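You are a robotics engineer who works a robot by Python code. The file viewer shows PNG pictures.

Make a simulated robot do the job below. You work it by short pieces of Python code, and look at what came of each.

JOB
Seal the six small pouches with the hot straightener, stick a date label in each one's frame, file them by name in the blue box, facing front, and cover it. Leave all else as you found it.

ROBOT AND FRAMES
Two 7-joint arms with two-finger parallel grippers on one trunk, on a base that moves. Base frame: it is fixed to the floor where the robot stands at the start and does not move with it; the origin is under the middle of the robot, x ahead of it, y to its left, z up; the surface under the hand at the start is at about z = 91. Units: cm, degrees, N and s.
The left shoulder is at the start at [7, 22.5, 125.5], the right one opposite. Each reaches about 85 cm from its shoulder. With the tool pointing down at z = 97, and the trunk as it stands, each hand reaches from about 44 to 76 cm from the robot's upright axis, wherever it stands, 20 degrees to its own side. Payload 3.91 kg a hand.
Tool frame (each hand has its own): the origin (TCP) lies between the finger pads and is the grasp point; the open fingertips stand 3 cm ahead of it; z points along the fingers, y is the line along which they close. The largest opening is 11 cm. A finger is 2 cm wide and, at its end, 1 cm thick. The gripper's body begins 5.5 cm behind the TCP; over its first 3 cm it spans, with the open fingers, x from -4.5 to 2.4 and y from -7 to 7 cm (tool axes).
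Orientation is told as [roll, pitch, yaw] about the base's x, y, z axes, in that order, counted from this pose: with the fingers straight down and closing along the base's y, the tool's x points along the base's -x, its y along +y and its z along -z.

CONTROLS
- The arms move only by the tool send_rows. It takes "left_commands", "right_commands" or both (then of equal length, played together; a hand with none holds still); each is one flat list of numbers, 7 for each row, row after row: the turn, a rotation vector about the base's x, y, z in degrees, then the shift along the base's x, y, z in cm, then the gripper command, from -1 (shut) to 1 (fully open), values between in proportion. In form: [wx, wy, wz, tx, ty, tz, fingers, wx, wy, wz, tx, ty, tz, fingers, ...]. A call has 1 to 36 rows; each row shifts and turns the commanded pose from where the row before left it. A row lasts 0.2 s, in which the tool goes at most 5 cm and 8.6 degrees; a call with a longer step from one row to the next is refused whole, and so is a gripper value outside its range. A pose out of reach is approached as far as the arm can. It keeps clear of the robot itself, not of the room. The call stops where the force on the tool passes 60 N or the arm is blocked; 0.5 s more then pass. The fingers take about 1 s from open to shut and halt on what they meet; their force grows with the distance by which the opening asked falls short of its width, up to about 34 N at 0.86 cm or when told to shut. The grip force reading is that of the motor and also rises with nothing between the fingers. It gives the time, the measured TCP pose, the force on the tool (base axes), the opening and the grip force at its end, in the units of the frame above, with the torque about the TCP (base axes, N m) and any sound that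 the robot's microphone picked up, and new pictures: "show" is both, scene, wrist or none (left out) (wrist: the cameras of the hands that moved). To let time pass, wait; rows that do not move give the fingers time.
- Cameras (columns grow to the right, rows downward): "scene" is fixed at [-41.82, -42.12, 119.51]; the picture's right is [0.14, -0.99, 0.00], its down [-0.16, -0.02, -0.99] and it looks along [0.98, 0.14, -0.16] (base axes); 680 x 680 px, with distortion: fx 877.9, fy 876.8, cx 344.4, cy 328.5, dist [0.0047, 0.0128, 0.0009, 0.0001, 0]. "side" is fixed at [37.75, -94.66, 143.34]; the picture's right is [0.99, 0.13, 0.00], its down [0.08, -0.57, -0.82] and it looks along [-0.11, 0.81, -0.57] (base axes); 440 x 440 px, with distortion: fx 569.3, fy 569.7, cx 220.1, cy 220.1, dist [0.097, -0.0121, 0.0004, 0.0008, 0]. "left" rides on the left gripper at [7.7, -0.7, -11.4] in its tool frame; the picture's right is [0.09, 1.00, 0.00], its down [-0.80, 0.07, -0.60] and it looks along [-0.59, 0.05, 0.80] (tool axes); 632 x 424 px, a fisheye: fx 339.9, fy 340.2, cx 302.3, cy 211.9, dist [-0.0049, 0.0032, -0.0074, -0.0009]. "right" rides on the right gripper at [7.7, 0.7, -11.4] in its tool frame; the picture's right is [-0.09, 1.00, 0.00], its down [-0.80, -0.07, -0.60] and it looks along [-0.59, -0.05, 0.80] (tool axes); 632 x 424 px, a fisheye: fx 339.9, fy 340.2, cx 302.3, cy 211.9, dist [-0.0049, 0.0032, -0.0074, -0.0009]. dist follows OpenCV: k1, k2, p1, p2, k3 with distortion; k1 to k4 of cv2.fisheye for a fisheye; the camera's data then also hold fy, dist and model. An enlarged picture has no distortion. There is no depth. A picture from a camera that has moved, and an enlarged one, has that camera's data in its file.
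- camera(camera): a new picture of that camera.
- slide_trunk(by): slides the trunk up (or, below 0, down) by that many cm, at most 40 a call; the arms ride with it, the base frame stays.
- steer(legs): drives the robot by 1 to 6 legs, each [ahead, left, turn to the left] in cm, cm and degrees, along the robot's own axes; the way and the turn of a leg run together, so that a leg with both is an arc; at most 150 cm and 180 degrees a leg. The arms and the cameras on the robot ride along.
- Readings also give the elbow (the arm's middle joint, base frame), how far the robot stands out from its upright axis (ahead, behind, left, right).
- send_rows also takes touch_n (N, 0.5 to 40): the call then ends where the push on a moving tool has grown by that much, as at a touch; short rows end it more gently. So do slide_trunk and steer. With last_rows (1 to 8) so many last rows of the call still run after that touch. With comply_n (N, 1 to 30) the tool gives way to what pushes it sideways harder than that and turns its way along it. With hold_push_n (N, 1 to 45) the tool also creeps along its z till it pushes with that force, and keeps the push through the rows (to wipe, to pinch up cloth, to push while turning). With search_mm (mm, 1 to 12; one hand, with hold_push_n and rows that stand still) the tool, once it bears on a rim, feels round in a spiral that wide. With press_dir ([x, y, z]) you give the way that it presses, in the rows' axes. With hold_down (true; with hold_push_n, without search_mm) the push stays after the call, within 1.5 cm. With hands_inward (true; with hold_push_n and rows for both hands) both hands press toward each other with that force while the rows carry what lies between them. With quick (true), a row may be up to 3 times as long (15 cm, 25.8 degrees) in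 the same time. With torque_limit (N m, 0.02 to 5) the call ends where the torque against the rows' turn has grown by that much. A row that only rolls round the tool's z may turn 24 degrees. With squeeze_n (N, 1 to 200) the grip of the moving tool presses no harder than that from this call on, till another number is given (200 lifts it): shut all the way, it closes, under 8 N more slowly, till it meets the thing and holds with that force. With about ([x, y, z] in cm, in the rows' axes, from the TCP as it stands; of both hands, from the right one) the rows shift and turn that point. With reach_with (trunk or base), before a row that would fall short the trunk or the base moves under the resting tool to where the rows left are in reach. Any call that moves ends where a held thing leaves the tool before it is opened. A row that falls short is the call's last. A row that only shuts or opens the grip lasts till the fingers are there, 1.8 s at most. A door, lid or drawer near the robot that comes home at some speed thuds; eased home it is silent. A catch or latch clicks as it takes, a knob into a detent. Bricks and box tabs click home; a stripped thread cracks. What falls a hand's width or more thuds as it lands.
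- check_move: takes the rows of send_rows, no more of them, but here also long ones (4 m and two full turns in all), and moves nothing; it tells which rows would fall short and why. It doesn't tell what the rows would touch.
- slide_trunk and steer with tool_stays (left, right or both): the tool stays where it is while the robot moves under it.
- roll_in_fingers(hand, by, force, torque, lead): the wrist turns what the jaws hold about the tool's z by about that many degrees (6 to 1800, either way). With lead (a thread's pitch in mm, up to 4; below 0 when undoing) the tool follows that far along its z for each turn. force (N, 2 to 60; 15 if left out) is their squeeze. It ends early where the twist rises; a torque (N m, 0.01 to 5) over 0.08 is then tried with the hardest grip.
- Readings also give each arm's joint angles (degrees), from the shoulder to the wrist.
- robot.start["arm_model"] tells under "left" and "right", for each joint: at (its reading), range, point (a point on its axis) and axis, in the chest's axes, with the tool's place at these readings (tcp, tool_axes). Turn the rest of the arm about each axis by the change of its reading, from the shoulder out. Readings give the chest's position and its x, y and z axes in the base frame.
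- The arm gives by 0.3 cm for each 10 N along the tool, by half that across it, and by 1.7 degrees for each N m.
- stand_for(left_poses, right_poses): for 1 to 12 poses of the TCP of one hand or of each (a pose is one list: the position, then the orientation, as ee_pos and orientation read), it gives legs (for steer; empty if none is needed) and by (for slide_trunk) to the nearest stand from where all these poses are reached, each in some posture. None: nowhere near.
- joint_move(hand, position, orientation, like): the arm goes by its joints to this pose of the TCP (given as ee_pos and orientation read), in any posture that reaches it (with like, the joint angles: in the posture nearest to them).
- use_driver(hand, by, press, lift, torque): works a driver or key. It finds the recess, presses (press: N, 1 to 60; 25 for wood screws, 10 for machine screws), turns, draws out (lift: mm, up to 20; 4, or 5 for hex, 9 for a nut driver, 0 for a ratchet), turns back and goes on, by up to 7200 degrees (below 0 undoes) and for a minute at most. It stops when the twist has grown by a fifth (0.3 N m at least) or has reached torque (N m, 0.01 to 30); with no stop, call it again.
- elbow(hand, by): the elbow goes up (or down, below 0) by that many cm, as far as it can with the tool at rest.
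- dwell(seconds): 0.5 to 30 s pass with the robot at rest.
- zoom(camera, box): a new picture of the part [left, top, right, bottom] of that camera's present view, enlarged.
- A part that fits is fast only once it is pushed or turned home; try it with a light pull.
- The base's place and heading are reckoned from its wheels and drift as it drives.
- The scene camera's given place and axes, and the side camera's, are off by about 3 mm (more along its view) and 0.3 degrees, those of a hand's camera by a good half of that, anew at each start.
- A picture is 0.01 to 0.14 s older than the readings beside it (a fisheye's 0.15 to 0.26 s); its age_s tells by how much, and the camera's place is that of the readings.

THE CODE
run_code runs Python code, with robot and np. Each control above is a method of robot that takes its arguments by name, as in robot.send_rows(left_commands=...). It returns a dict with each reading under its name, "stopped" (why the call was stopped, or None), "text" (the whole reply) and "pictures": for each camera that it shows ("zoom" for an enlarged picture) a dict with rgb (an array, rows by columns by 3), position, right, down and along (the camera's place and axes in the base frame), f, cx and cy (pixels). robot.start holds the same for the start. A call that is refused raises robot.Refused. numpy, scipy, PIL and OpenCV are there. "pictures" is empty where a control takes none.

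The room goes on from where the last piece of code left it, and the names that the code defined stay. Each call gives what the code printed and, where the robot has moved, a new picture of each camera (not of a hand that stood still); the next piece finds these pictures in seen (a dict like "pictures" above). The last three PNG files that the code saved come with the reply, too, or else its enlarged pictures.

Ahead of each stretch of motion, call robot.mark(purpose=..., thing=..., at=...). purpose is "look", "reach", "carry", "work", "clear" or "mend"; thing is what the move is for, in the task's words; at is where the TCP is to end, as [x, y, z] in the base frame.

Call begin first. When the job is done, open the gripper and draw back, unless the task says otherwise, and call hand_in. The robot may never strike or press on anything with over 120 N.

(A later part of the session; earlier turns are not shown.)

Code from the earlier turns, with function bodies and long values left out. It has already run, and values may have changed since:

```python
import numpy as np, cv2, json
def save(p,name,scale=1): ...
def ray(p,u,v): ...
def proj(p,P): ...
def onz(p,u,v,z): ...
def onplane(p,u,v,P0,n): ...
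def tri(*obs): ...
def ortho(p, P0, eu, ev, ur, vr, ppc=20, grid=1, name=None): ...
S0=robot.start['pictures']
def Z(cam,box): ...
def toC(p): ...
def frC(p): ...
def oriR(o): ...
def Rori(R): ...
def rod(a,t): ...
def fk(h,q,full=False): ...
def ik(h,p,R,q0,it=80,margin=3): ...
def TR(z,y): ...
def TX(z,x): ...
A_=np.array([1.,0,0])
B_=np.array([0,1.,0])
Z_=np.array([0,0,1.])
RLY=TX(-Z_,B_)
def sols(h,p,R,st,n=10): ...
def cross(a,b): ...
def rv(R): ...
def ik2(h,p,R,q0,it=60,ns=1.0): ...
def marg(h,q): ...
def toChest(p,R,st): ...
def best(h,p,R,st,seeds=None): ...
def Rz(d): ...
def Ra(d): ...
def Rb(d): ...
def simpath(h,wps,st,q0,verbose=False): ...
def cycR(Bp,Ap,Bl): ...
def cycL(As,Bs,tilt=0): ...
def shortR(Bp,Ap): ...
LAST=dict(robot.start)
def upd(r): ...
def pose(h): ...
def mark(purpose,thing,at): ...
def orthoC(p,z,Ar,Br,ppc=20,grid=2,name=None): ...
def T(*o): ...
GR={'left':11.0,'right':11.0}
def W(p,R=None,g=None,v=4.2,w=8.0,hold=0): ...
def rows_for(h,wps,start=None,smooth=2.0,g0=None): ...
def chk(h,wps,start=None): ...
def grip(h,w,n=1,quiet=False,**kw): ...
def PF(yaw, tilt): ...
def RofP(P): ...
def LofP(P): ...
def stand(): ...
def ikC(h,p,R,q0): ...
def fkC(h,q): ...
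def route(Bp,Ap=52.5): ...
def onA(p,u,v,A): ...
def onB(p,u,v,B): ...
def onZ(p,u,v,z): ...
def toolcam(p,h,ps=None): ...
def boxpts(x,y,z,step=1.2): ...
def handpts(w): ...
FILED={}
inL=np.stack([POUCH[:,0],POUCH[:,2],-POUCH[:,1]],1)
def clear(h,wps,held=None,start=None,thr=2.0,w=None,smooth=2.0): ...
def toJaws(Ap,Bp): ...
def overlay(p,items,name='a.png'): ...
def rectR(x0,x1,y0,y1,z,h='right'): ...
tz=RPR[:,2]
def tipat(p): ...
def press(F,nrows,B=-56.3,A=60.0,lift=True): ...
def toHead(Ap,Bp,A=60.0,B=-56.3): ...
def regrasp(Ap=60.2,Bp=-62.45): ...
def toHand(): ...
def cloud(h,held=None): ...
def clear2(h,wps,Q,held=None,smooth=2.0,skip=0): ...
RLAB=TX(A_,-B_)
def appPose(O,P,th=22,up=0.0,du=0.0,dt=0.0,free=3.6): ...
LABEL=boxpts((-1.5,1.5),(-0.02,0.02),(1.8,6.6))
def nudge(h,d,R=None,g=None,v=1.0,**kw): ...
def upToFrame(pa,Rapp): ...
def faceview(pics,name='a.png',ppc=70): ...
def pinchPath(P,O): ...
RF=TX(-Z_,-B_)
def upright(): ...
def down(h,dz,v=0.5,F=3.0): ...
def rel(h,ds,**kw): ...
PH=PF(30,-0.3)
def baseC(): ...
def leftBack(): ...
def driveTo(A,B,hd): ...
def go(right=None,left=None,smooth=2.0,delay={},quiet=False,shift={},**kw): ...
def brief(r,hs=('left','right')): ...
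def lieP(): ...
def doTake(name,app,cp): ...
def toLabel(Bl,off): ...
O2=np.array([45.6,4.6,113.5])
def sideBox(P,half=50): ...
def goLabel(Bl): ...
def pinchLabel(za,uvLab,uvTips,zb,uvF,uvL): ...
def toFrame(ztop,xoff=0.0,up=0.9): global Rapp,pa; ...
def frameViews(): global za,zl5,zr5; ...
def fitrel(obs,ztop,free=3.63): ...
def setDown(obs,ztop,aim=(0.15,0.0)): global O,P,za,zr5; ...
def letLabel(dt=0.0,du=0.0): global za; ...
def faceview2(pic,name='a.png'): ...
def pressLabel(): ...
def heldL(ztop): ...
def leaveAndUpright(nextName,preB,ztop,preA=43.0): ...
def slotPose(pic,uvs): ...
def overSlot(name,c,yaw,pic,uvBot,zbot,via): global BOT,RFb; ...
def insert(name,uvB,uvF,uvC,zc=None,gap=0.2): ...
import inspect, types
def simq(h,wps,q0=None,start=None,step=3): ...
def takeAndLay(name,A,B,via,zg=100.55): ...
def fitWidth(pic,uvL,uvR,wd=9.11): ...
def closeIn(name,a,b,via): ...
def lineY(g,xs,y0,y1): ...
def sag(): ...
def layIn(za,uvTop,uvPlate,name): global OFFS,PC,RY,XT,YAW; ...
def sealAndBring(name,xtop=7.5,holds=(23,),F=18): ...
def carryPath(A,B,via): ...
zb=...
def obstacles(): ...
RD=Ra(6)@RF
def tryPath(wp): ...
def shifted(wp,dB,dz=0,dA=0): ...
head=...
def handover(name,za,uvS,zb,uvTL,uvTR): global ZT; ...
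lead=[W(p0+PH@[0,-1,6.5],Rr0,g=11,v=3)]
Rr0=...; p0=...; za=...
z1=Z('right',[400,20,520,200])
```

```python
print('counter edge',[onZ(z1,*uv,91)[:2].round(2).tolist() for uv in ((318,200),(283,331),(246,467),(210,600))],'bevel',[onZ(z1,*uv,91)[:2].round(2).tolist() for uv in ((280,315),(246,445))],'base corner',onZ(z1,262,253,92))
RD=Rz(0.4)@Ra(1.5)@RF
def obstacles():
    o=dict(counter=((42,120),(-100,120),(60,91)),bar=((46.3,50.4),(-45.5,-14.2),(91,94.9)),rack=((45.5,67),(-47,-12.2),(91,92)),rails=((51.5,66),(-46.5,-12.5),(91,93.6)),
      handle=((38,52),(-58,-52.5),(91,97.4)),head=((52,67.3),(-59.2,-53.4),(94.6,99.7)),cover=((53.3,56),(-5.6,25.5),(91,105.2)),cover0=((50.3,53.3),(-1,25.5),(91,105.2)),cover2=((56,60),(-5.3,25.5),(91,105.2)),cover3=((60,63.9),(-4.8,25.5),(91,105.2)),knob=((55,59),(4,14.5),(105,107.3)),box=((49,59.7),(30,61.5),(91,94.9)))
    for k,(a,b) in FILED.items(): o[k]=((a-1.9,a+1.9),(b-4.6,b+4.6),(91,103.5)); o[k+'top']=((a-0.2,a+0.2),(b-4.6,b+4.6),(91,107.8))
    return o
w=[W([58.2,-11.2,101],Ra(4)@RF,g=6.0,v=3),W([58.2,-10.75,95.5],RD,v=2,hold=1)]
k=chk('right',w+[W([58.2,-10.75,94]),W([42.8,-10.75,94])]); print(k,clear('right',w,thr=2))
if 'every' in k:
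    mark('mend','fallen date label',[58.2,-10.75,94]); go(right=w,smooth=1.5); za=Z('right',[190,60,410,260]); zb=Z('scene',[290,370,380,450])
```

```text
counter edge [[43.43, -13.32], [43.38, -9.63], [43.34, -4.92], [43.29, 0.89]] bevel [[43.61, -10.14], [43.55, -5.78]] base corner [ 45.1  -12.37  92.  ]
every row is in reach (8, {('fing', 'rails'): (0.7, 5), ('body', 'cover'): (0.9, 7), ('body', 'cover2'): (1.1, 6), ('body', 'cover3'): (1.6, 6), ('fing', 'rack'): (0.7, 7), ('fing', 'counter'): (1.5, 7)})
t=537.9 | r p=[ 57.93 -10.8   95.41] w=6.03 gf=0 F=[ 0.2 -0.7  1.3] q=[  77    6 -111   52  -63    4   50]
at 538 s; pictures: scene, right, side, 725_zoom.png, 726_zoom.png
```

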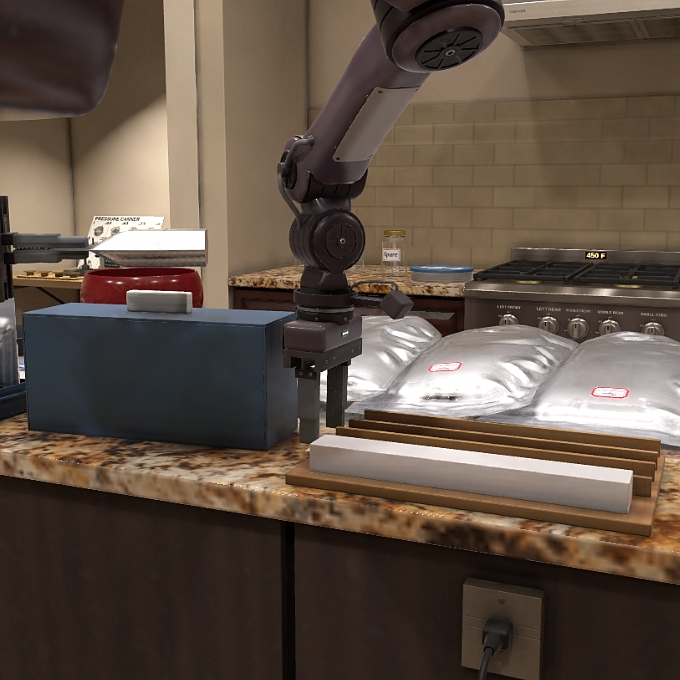

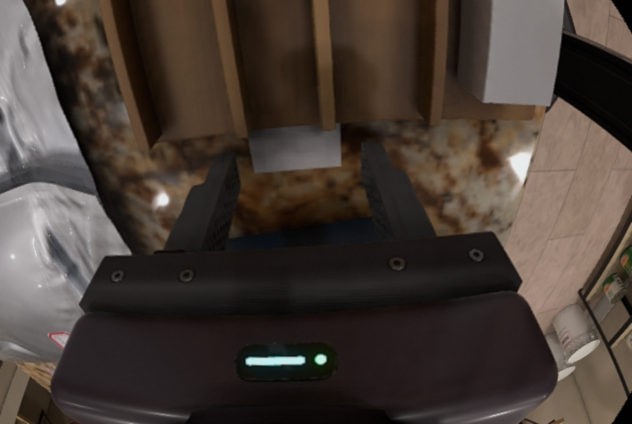

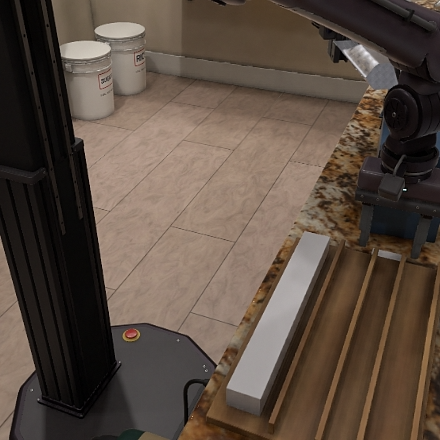

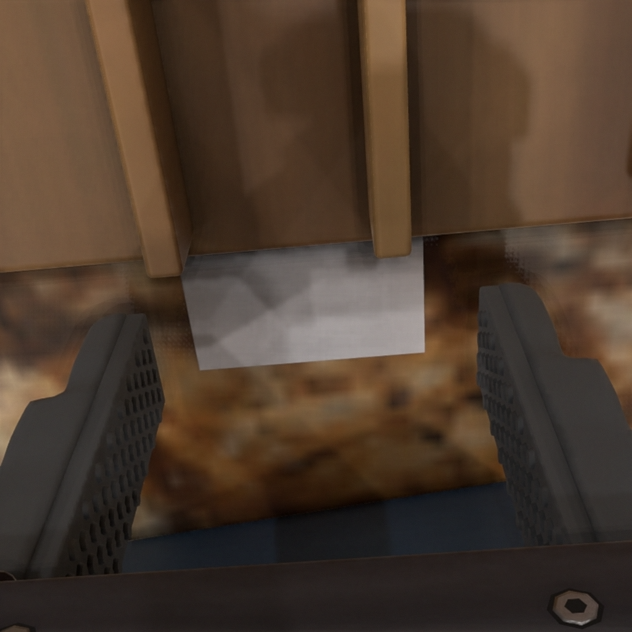

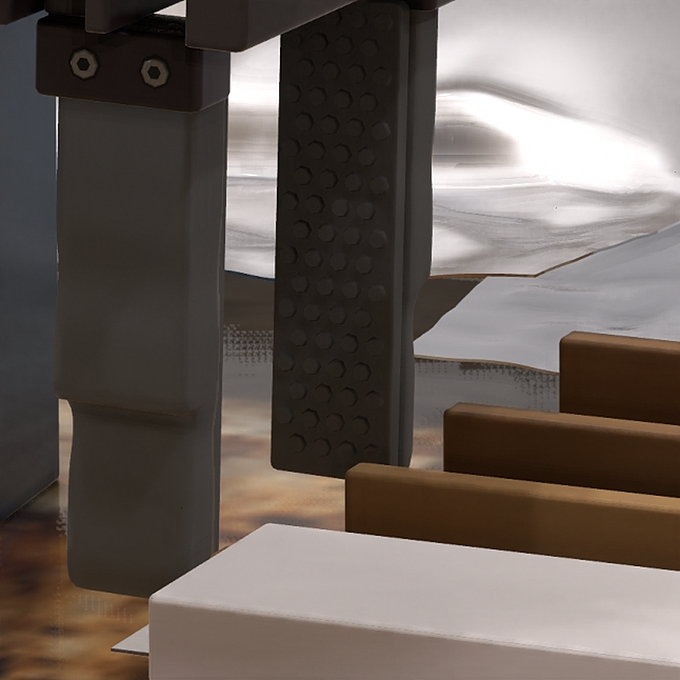

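```python
l=[onZ(za,*uv,91.05) for uv in ((199,370),(425,352))]; be=[onZ(za,*uv,92) for uv in ((60,267),(540,226))]
t=toolcam(za,'right'); tips=[onplane(t,*uv,[0,0,3],Z_) for uv in ((147,314),(479,287))]; print(l,be,tips)
pR,RR=pose('right'); tc=pR+RR@((tips[0]+tips[1])/2)
d=np.array([(l[0][0]+l[1][0])/2-tc[0],max(be[0][1],be[1][1])+0.42-tc[1],0]); print('tip edge',tc,'shift',d)
if np.abs(d).max()<0.6:
    mark('mend','fallen date label',pR+d-[0,0,1.4])
    rel('right',[d+[0,0,-0.5],[0,0,-0.45]]); r=down('right',0.9,v=0.12,F=2.5)
    za=Z('right',[190,60,410,260]); zb=Z('scene',[290,410,340,460])
```

```text
[array([60.61, -9.49, 91.05]), array([55.94, -9.54, 91.05])] [array([ 62.54, -12.38,  92.  ]), array([ 54.01, -12.46,  92.  ])] [array([ 0.84, -3.15,  3.  ]), array([0.83, 2.83, 3.  ])]
tip edge [ 58.09 -11.55  92.39] shift [ 0.19 -0.41  0.  ]
t=541.0 STOP stopped in row 6 (right hand): the force on the tool changed by as muc | r p=[ 58.25 -10.91  94.09] w=6.03 gf=0 F=[-0.7  0.6  0.1] q=[  75    5 -112   49  -62    5   48]
at 541 s; pictures: scene, right, side, 730_zoom.png, 731_zoom.png
```

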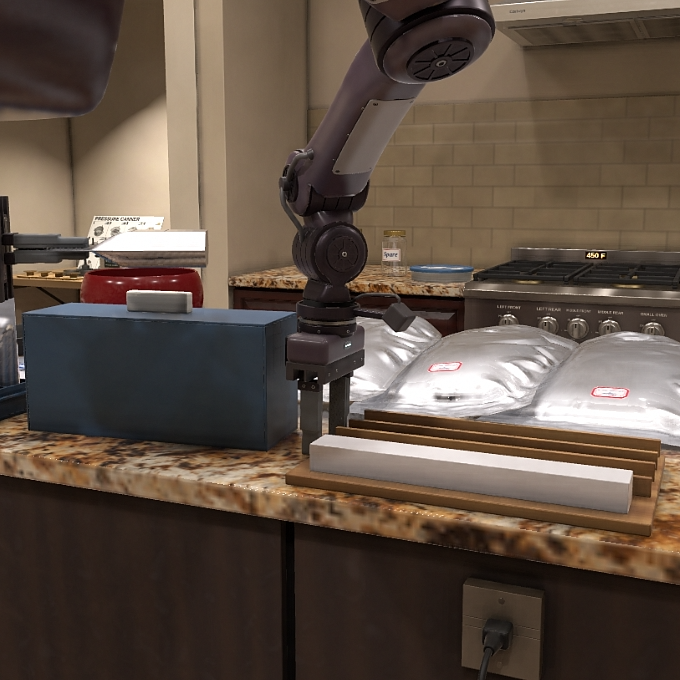

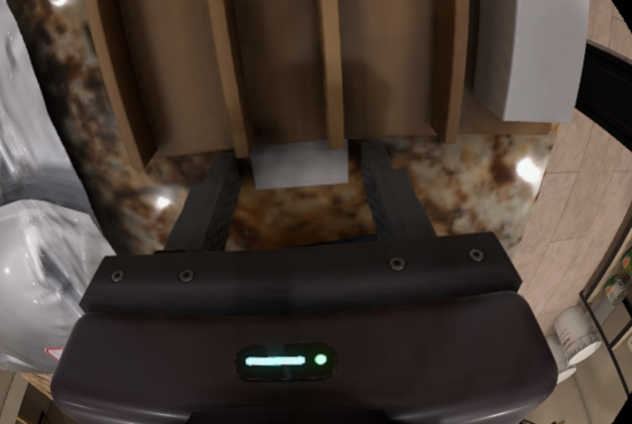

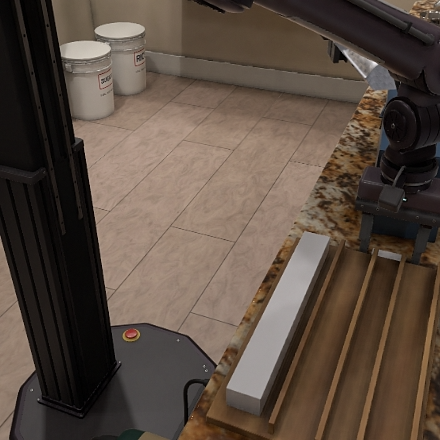

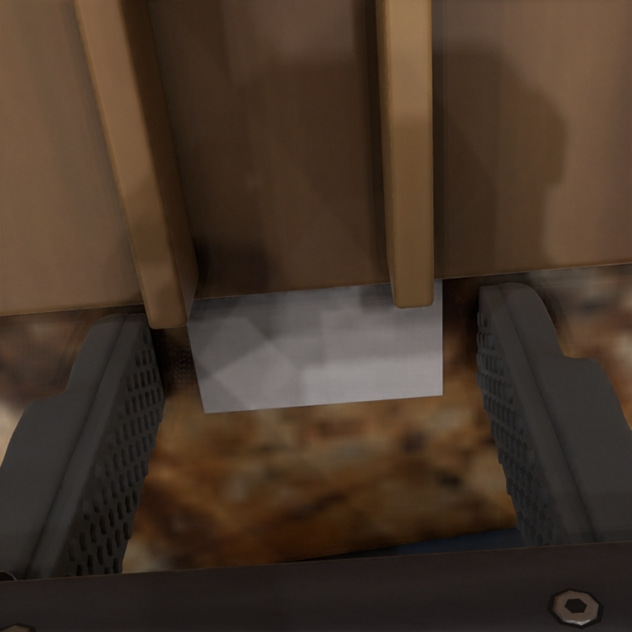

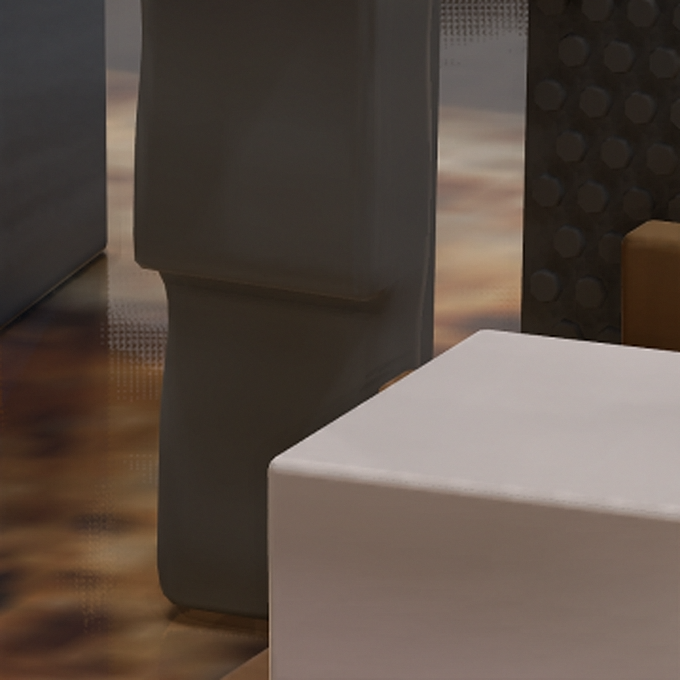

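```python
mark('mend','fallen date label',pose('right')[0]-[0,0,0.1])
r=rel('right',[[0,0,-0.12],[0,0,0],[0,0,0]]); print(toC(LAST['right_mean force']))
r=grip('right',3.6,n=2,squeeze_n=6); za=Z('right',[190,60,410,260])
```

```text
[ 0.05 -0.87  2.04]
t=543.7 | r p=[ 58.28 -10.94  94.08] w=4.77 gf=7 F=[-0.6 -0.2  3. ] q=[  75    5 -112   49  -62    5   48]
at 544 s; pictures: scene, right, side, 735_zoom.png
```

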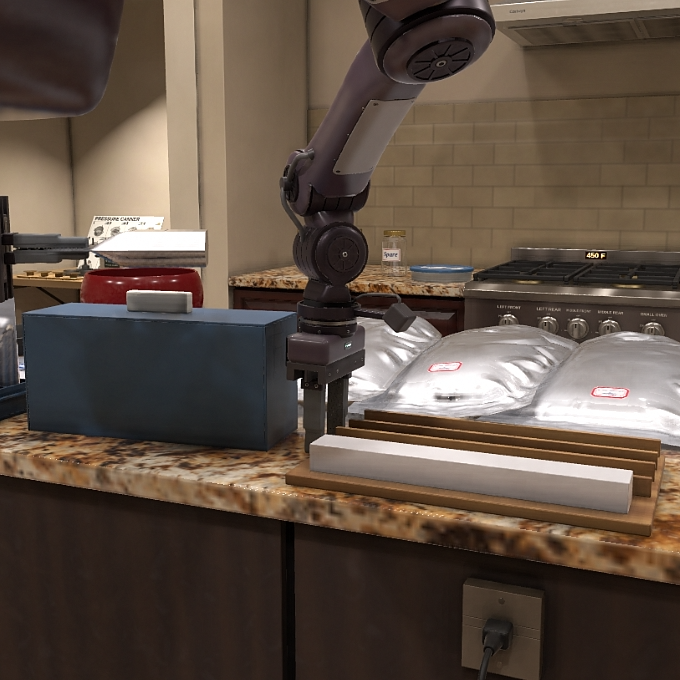

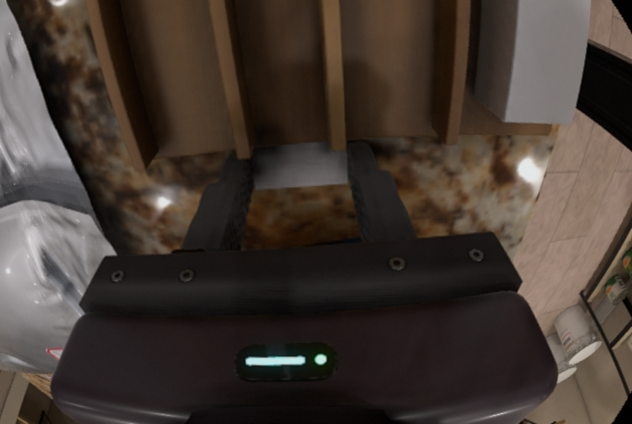

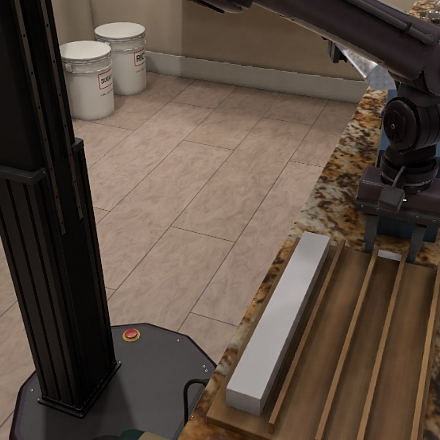

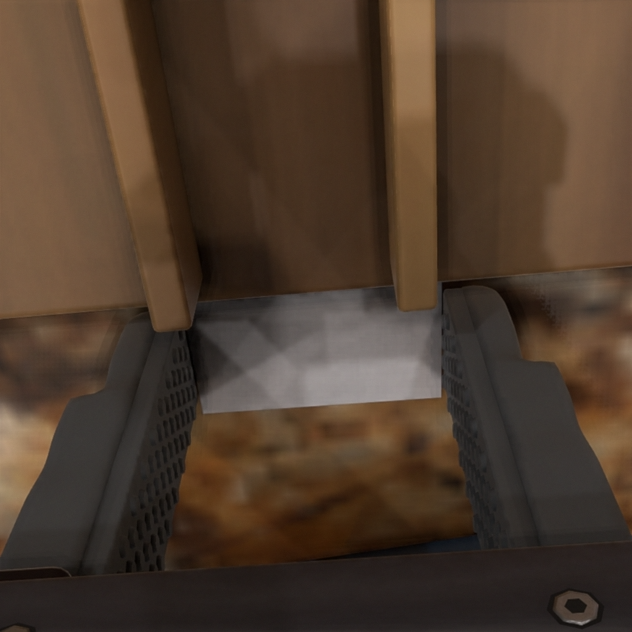

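```python
w=[W([58.25,-10.8,94.55],Ra(3.5)@RF,v=0.4,w=1.5),W([49,-10.8,94.55],Ra(3.5)@RF,v=1.8),W([44.4,-10.3,94.5],Ra(0.5)@RF,v=1.4,hold=2)]
k=chk('right',w); print(k,clear('right',w,thr=1.5,w=4.8))
if 'every' in k:
    mark('mend','fallen date label',[44.3,-10.3,94.1]); go(right=w,smooth=1.5); za=Z('right',[190,60,410,260]); zb=sideBox([44,-11,92],half=35)
```

```text
every row is in reach (14, {('fing', 'counter'): (0.1, 0), ('fing', 'rack'): (0.3, 0), ('fing', 'rails'): (0.6, 0), ('body', 'cover'): (0.9, 8), ('body', 'cover2'): (1.4, 1)})
t=547.4 | r p=[ 44.41 -10.64  94.11] w=4.77 gf=7 F=[0.3 0.7 0. ] q=[  73   19 -109   87  -64  -15   69]
 !! right off target by [ 0.01 -0.34 -0.39]
at 547 s; pictures: scene, right, side, 739_zoom.png, 740_zoom.png
```

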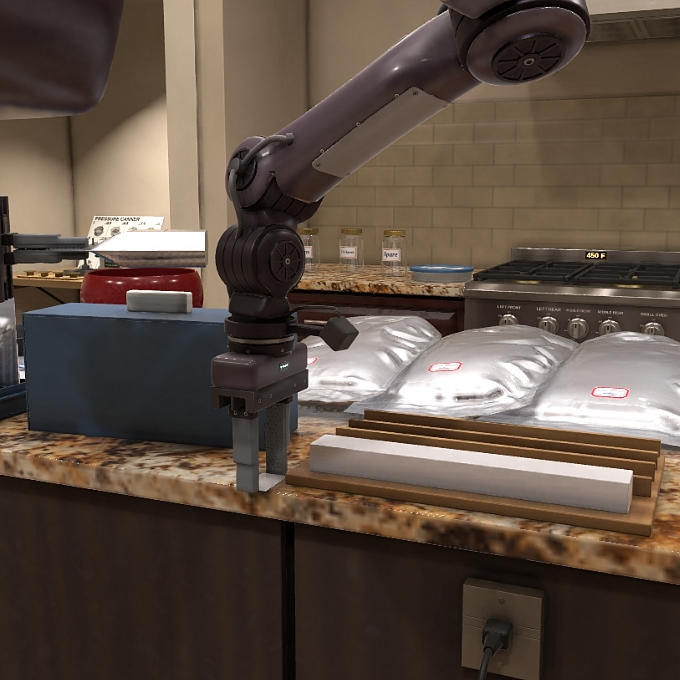

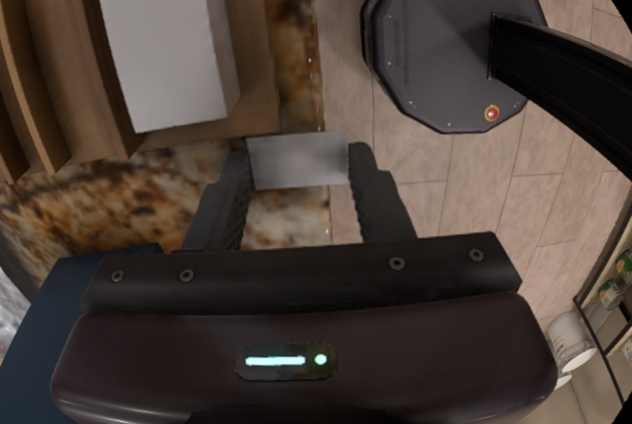

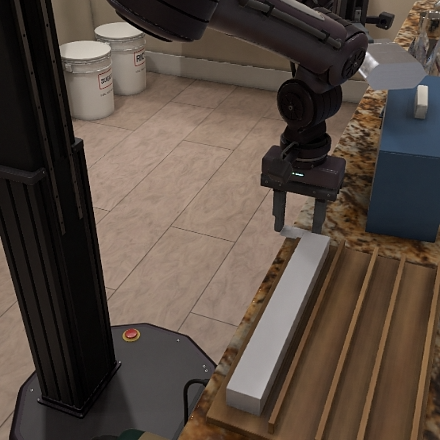

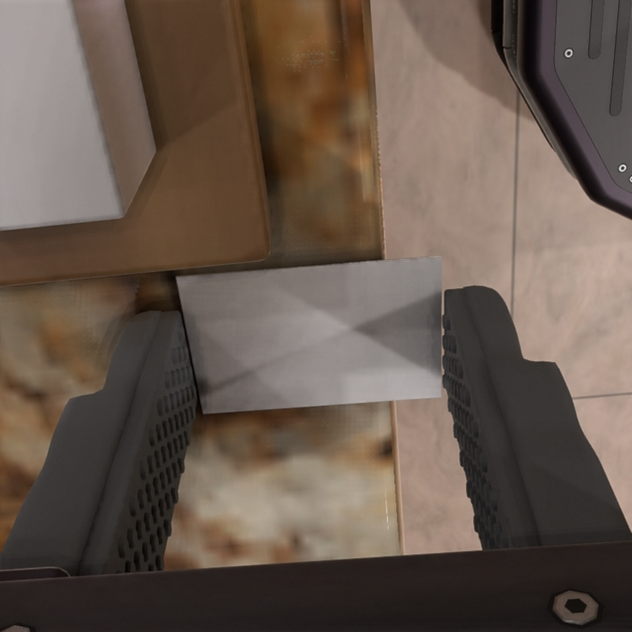

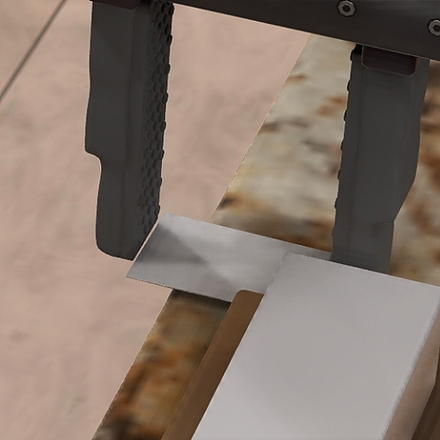

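```python
lf=np.mean([onZ(za,*uv,91.08) for uv in ((442,257),(442,397))],0); ce=np.mean([onZ(za,*uv,90.9) for uv in ((385,255),(397,405))],0); print(lf,ce)
dA=-(1.55-(ce[0]-lf[0])); print(dA)
mark('mend','fallen date label',pose('right')[0]+[dA,0,0])
r=rel('right',[[dA/2,0.08,0],[dA/2,0.08,0],[0,0,0],[0,0,0]]); brief(r,['right']); za=Z('right',[190,60,410,260])
```

```text
[ 42.11 -10.49  91.08] [ 43.04 -10.41  90.9 ]
-0.618889526611919
t=548.3 | r p=[ 43.83 -10.33  94.16] w=4.77 gf=8 F=[-0.2 -0.7 -0.5] q=[  73   19 -109   88  -64  -16   69]
at 548 s; pictures: scene, right, side, 743_zoom.png
```

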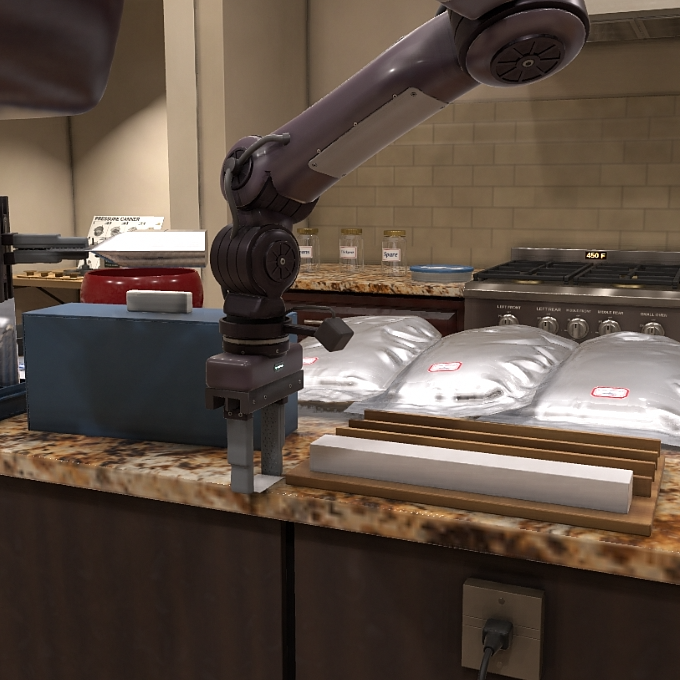

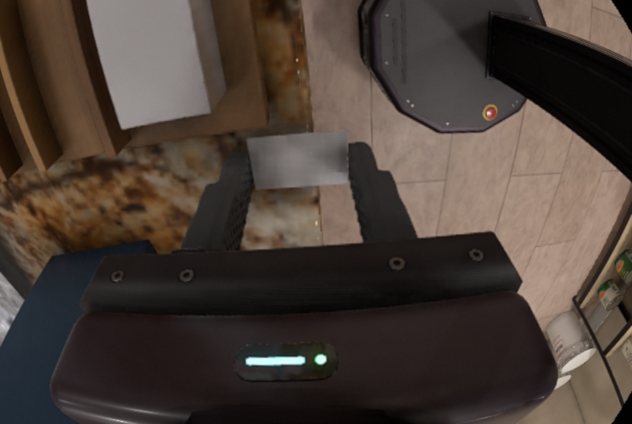

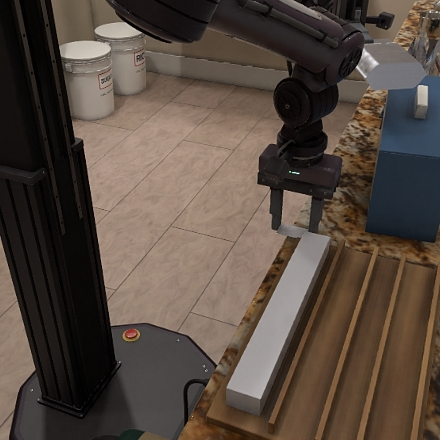

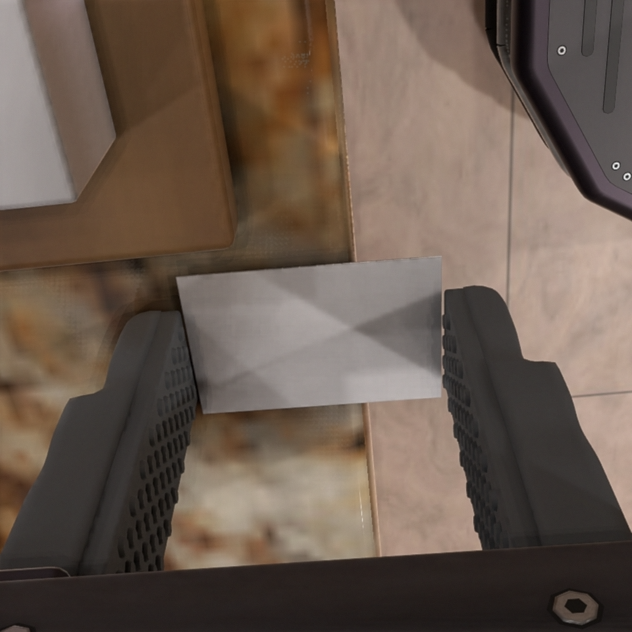

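```python
p0,Rr0=pose('right')
w=[W(p0+[0,0,3.5],Rr0,g=5.8,v=1.8),W([41,-12.2,102],Rz(32)@Rb(50)@RLAB,g=2.0),W([37,-11.2,96],Rz(16)@Rb(15)@RLAB),W([36.3,-10.2,91.3],RLAB,v=3),W([37.9,-10.2,91.15],RLAB,v=1.2,hold=2)]
k=chk('right',w+[W([39.8,-10.2,91.15])]); print(k,clear('right',w[1:],start=(w[0]['p'],Rr0),thr=2.5),min(clear2('right',w,cloud('left',inL))))
lab=boxpts((41.5,46.3),(-11.7,-8.7),(91,91.1),0.6); GR['right']=5.8; print(clear2('right',w,lab,smooth=1.5))
if 'every' in k:
    mark('clear','fallen date label',p0+[0,0,3.5]); grip('right',5.8,squeeze_n=200)
    mark('mend','fallen date label',w[-1]['p']); go(right=w,smooth=1.5); za=Z('right',[240,80,360,220]); zb=sideBox([42.5,-10.8,91],half=40)
```

```text
every row is in reach (20, {('fing', 'counter'): (1.1, 17)}) 4.9
[0.8, 2.3, 3.5, 4.1, 4.6, 5.2, 5.8, 6.4, 6.9, 6.3, 5.3, 4.3, 3.4, 2.8, 2.2, 2.0, 1.9, 1.3, 1.0, 1.0, 1.0]
t=549.1 | r p=[ 43.8  -10.24  94.27] w=5.76 gf=0 F=[0.4 0.4 0.2] q=[  73   19 -109   88  -64  -15   70]
t=553.5 | r p=[ 37.76 -10.21  91.27] w=2.03 gf=0 F=[-0.3 -0.3 -0.2] q=[ -4   7 -77  58  82  10 -51]
at 554 s; pictures: scene, right, side, 748_zoom.png, 749_zoom.png
```

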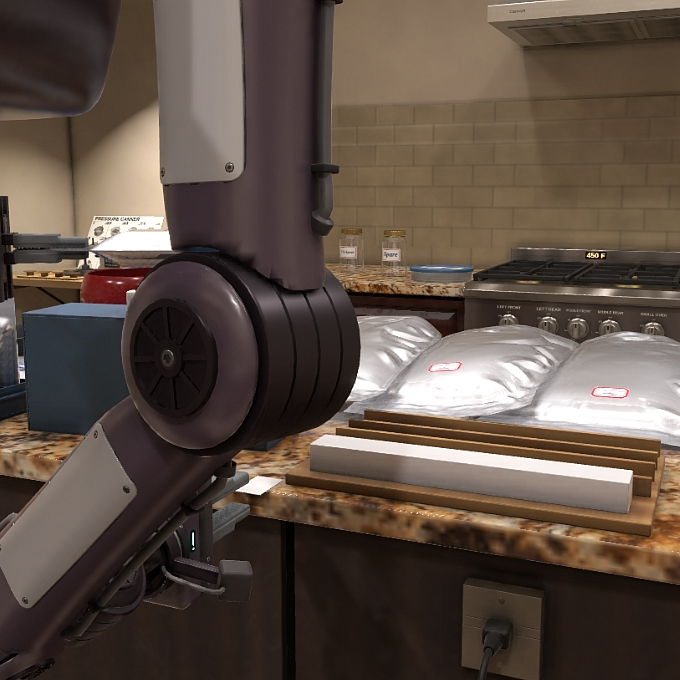

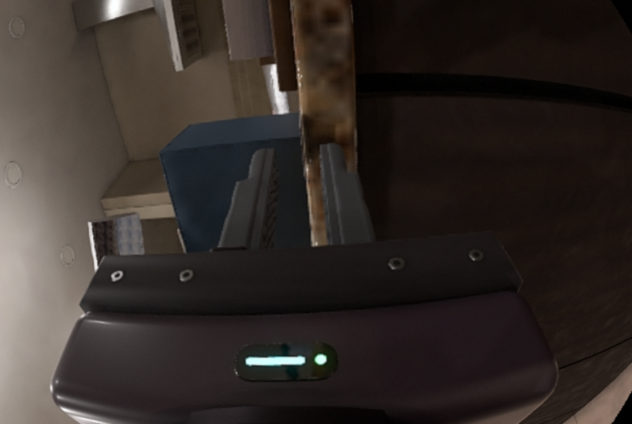

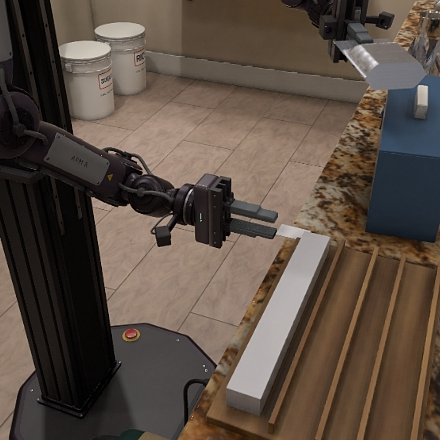

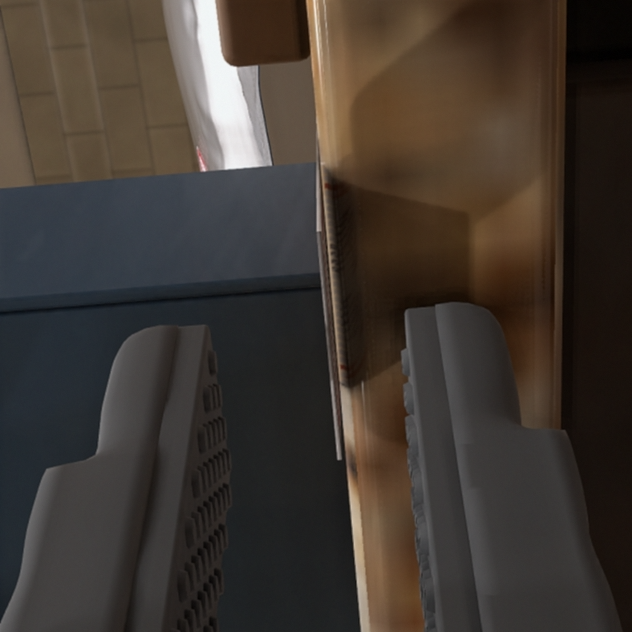

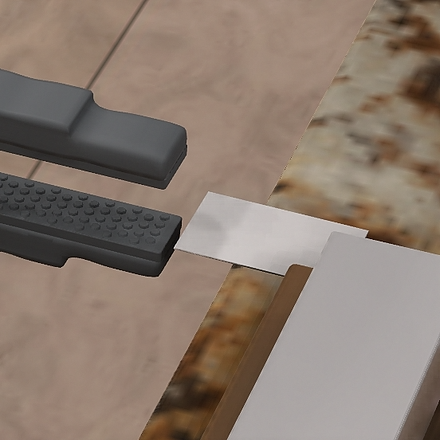

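```python
def pinchLabel(za,uvLab,uvTips,zb,uvF,uvL,zl=94.88):
    t=toolcam(za,'right'); yc=np.mean([onplane(t,*uv,[1,0,0],A_)[1] for uv in uvTips]); yl=np.mean([onplane(t,*uv,[0,0,3.8],Z_)[1] for uv in uvLab]); dz=-(yl-yc)
    zf=zl-dz-LAST['right_grip_width']/2-0.1
    f=np.mean([onZ(zb,*uv,zf) for uv in uvF],0); l=np.mean([onZ(zb,*uv,zl) for uv in uvL],0)
    d=np.array([l[0]-f[0]+1.12,l[1]-f[1],dz+0.04]); print('step',d)
    if not(1.2<d[0]<2.8 and abs(d[1])<0.9 and abs(d[2])<0.7): return False
    mark('mend','fallen date label',pose('right')[0]+d)
    rel('right',[d*[0.4,0.7,0.7],d*[0.4,0.3,0.3],d*[0.2,0,0]])
    r=grip('right',0,squeeze_n=200); return LAST['right_gripper_force']>28
ok=pinchLabel(za,[(318,231),(339,459)],[(208,326),(406,310)],zb,[(182,216),(162,253)],[(210,191),(174,249)],zl=91.05)
zb=sideBox([42.5,-10.8,91],half=40)
```

```text
step [ 1.79 -0.39 -0.11]
t=555.3 | r p=[ 39.64 -10.49  91.2 ] w=0.01 gf=29 F=[-0.2 -0.5 -0.4] q=[ -6   6 -70  59  76  14 -54]
at 555 s; pictures: scene, right, side, 753_zoom.png
```

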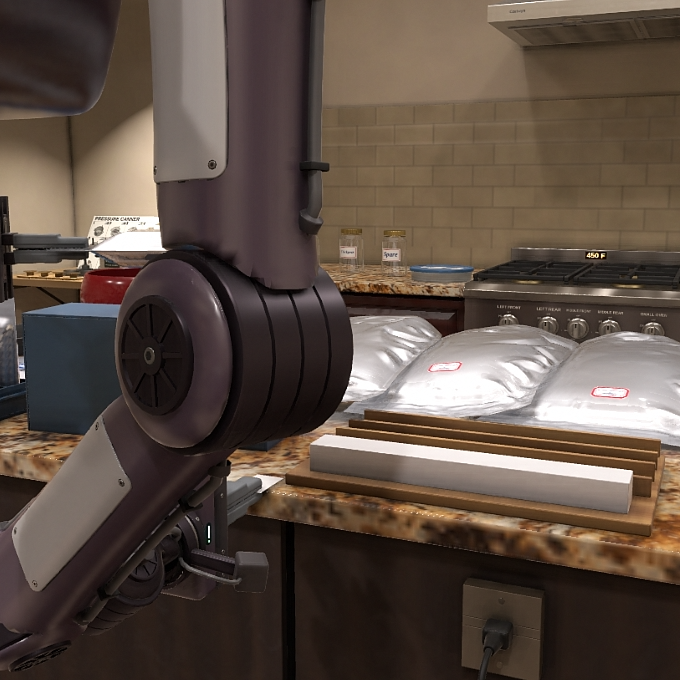

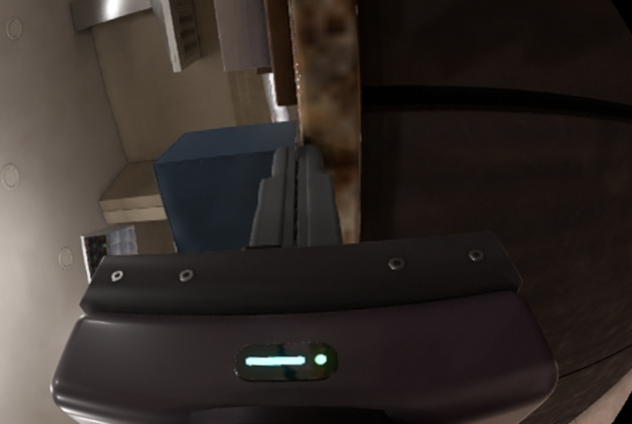

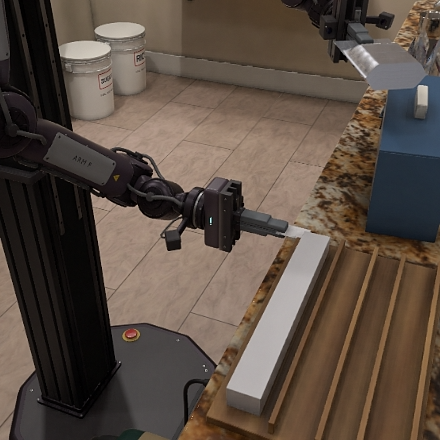

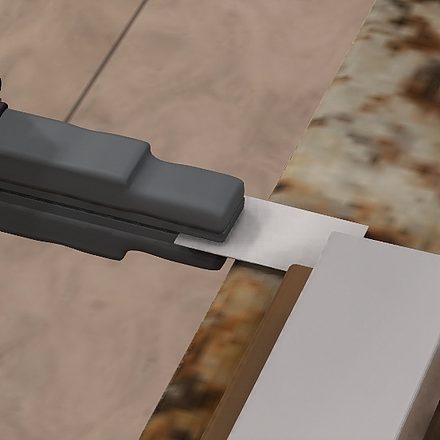

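```python
ZT=-0.4
pL,RL=pose('left'); Pm=np.stack([RL[:,0],-RL[:,2],RL[:,1]],1); Oest=pL+Pm@[0.33,-ZT,0]
pa,Rapp=appPose(Oest,PH,th=20,up=1.0,du=0.15,dt=0.3); Rapf=Rapp@Rz(180)
p0,_=pose('right')
wp=[W(p0+[-0.3,0,1.6],RLAB,v=1),W([39,-11,99],Ra(50)@RLAB),W([40,-9,110],Rz(16)@Rb(8)@Ra(125)@RLAB),W(pa+[-3.8,-2.6,2.5],Rapf),W(pa,Rapf,v=2)]
c2=clear2('right',wp,cloud('left',inL+[0,0,ZT]),LABEL,smooth=1.5); k=chk('right',wp); print(pa,c2,k,clear('right',wp[1:],LABEL,start=(wp[0]['p'],RLAB)),simq('right',wp))
```

```text
[ 47.42   4.72 118.32] [22.2, 21.4, 20.5, 19.5, 18.6, 17.7, 16.9, 16.2, 15.5, 14.6, 13.7, 12.9, 12.1, 11.2, 10.4, 9.6, 8.8, 8.0, 6.7, 4.7, 2.8, 1.3, 0.9, 1.2, 2.6, 3.1, 2.2, 1.4, 1.1] right hand would fall short: row 4 (row 4: the arm would meet the robot's body; short by 8.9 cm and 31.0 degrees; another posture of the arm reaches the last pose; with reach_with the robot looks for a place from which the rows are in reach) (28, {('fing', 'counter'): (0.8, 0), ('held', 'counter'): (1.9, 0), ('held', 'rack'): (0.9, 0)}) [([-21, 1, -43, 73, 51, 32, -74], np.float64(0.0)), ([-27, 7, -45, 91, 49, 26, -33], np.float64(0.0)), ([-21, 28, -55, 122, 45, -4, 35], np.float64(0.0)), ([6, 15, -66, 129, 46, -48, 79], np.float64(0.0)), ([16, 16, -67, 118, 39, -48, 95], np.float64(0.0))]
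at 555 s; pictures: scene, side
```

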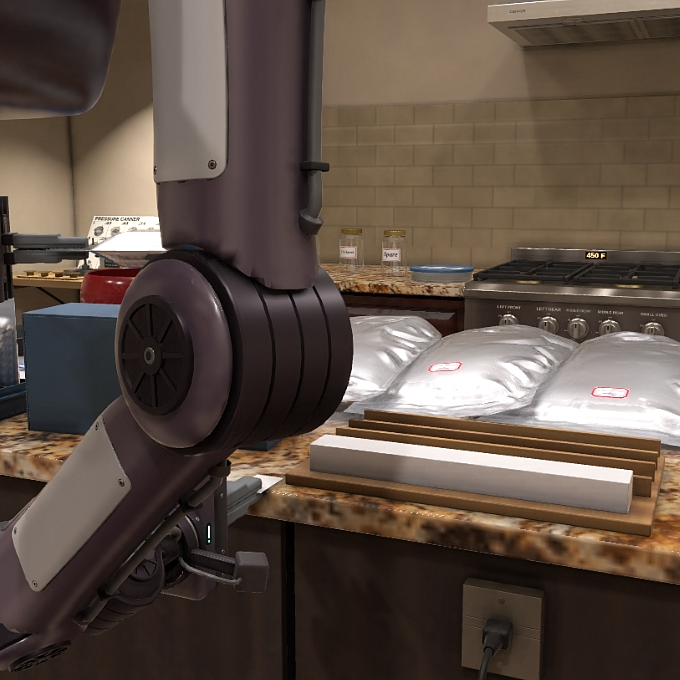

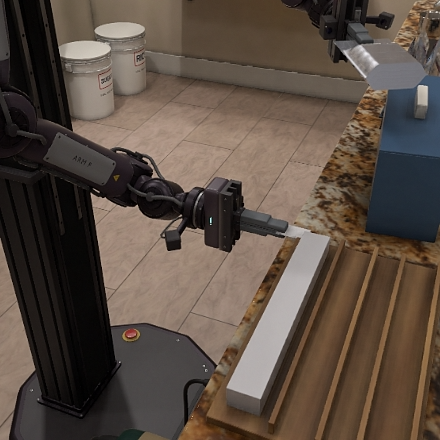

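```python
Qc=cloud('left',inL+[0,0,ZT]); best_=None
for Am,Bm in ((44,-11),(45,-13),(46,-15)):
    wp=[W(p0+[-0.2,0,1.8],RLAB,v=1),W([Am-2,Bm-1,103],Rz(14)@Rb(6)@Ra(70)@RLAB),W([Am,Bm,117],Rz(28)@Rb(17)@Ra(155)@RLAB),W(pa+[-3.5,-2.2,2.8],Rapf),W(pa,Rapf,v=2)]
    c2=clear2('right',wp,Qc,LABEL,smooth=1.5); k=chk('right',wp); cl=clear('right',wp[1:],LABEL,start=(wp[0]['p'],RLAB)); print(Am,min(c2[:-2]),k[:120],cl)
    if 'every' in k and min(c2[:-2])>1.5 and all(v[1]<2 for v in cl[1].values()): best_=wp; break
if best_:
    mark('carry','date label',pa); go(right=best_+[W(pa,Rapf,hold=1)],smooth=1.5)
    u,v=proj(S0['side'],frC(Oest+PH@[0,-9.5,2])); SB=[int(u)-34,int(v)-30,int(u)+34,int(v)+38]
    za=Z('side',SB); zl5=Z('left',[290,60,380,150]); zr5=Z('right',[215,85,325,215])
```

```text
44 2.1 every row is in reach (28, {('fing', 'counter'): (1.0, 0), ('held', 'rack'): (1.1, 0)})
t=562.0 | r p=[ 47.45   4.43 118.27] w=0.01 gf=28 F=[ 0.4  0.6 -0.5] q=[  5   9 -59 119  36 -45  84]
at 562 s; pictures: scene, right, side, 759_zoom.png, 760_zoom.png, 761_zoom.png
```

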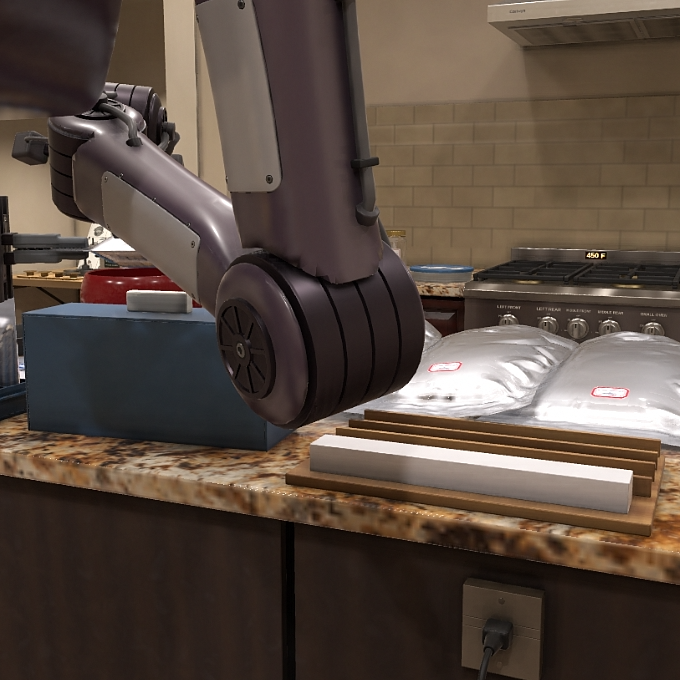

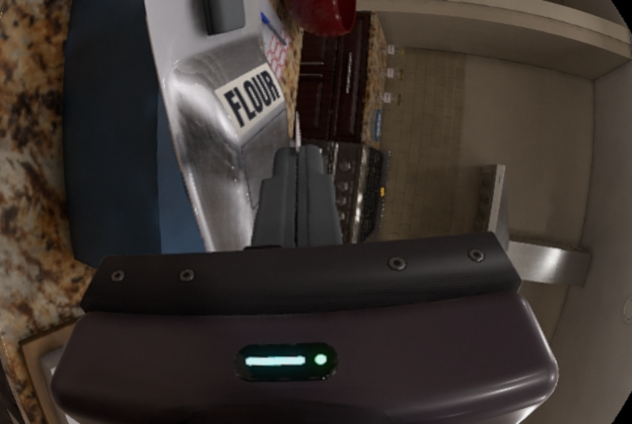

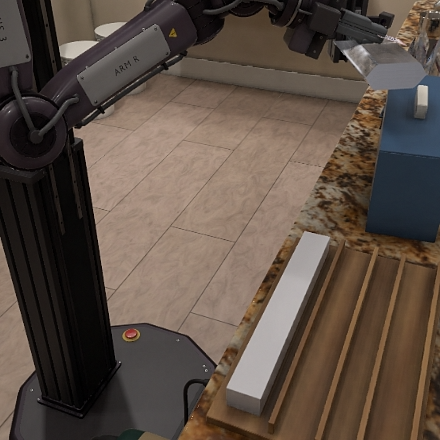

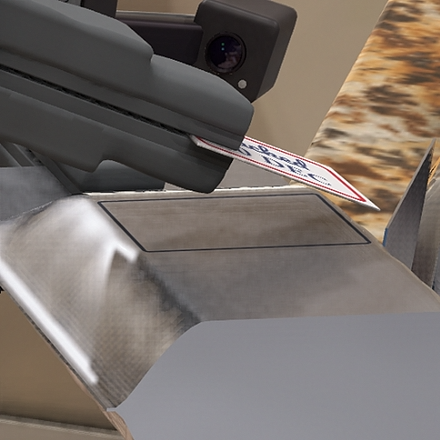

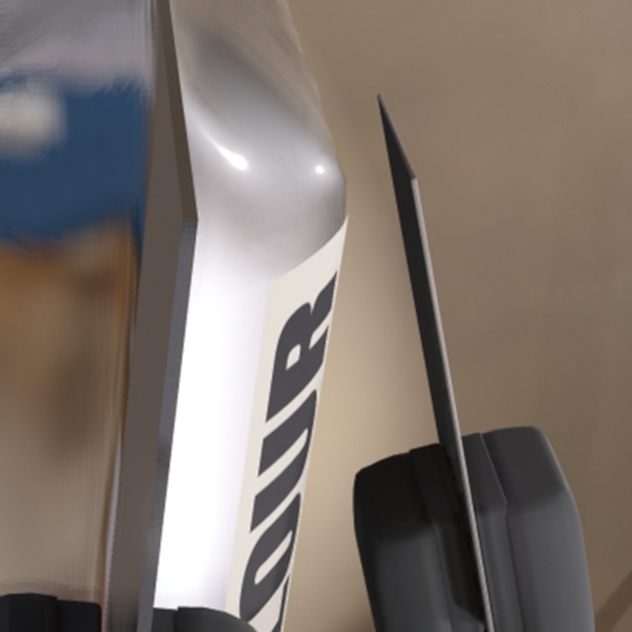

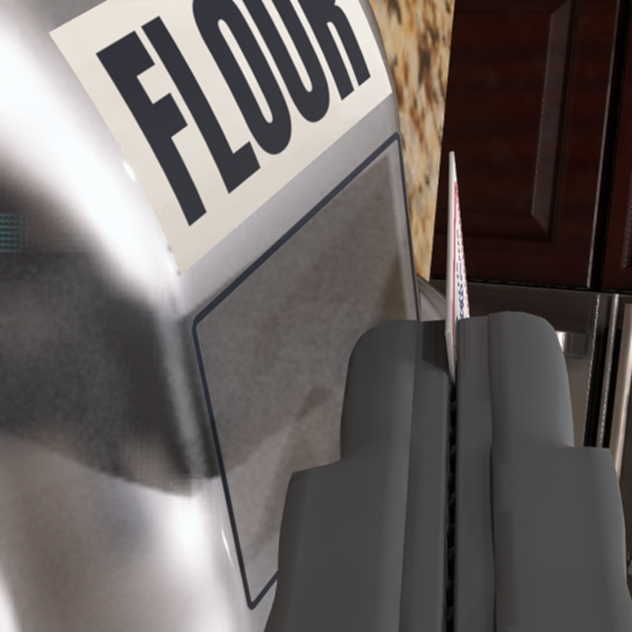

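```python
srcf=inspect.getsource(fitrel).replace("pR,RR=pose('right')","pR,RR=pose('right'); RR=RR@Rz(180)")
assert srcf!=inspect.getsource(fitrel); exec(srcf)
obs=[(za,'side','TL',(97,202)),(za,'side','BL',(145,251)),(za,'side','BR',(371,242)),(za,'side','TR',(317,194)),(za,'side','eT',(327,167)),(za,'side','eB',(380,208)),(za,'side','hB',(195,142)),
(zr5,'right','TR',(398,133)),(zr5,'right','TL',(193,322)),(zr5,'right','BL',(252,608)),(zr5,'right','eT',(451,152)),(zr5,'right','hT',(449,333)),
(zl5,'left','eB',(380,95)),(zl5,'left','eT',(415,178)),(zl5,'left','sR',(190,221))]
e,P,O,yaw,mr=fitrel(obs,ZT)
if mr<0.13 and abs(e[0])<1 and abs(e[1])<1.2 and 0.2<e[2]<1.6 and abs(yaw)<2.5:
    lat=P@[0.1-e[0],-0.05-e[1],0]; n=P[:,2]; dn=e[2]+0.05
    mark('work','date label',pose('right')[0]+lat-n*dn)
    r=rel('right',[lat-n*(dn-0.45)*0.7,-n*((dn-0.45)*0.3+0.2),-n*0.25,[0,0,0]]); brief(r,['right'])
    za=Z('side',SB); zr5=Z('right',[215,85,325,215])
```

```text
end-target [ 0.3  -0.05  0.72] yaw 0.3 roll -0.3 pitch 19.7 pouch [-0.04 -0.07  0.07 -0.74  0.42  0.31] normal [0.   0.01 1.  ] maxres 0.05
t=562.8 | r p=[ 47.26   4.66 117.51] w=0.01 gf=29 F=[-0.5 -0.1  0.4] q=[  4  10 -59 118  35 -44  84]
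at 563 s; pictures: scene, right, side, 764_zoom.png, 765_zoom.png
```

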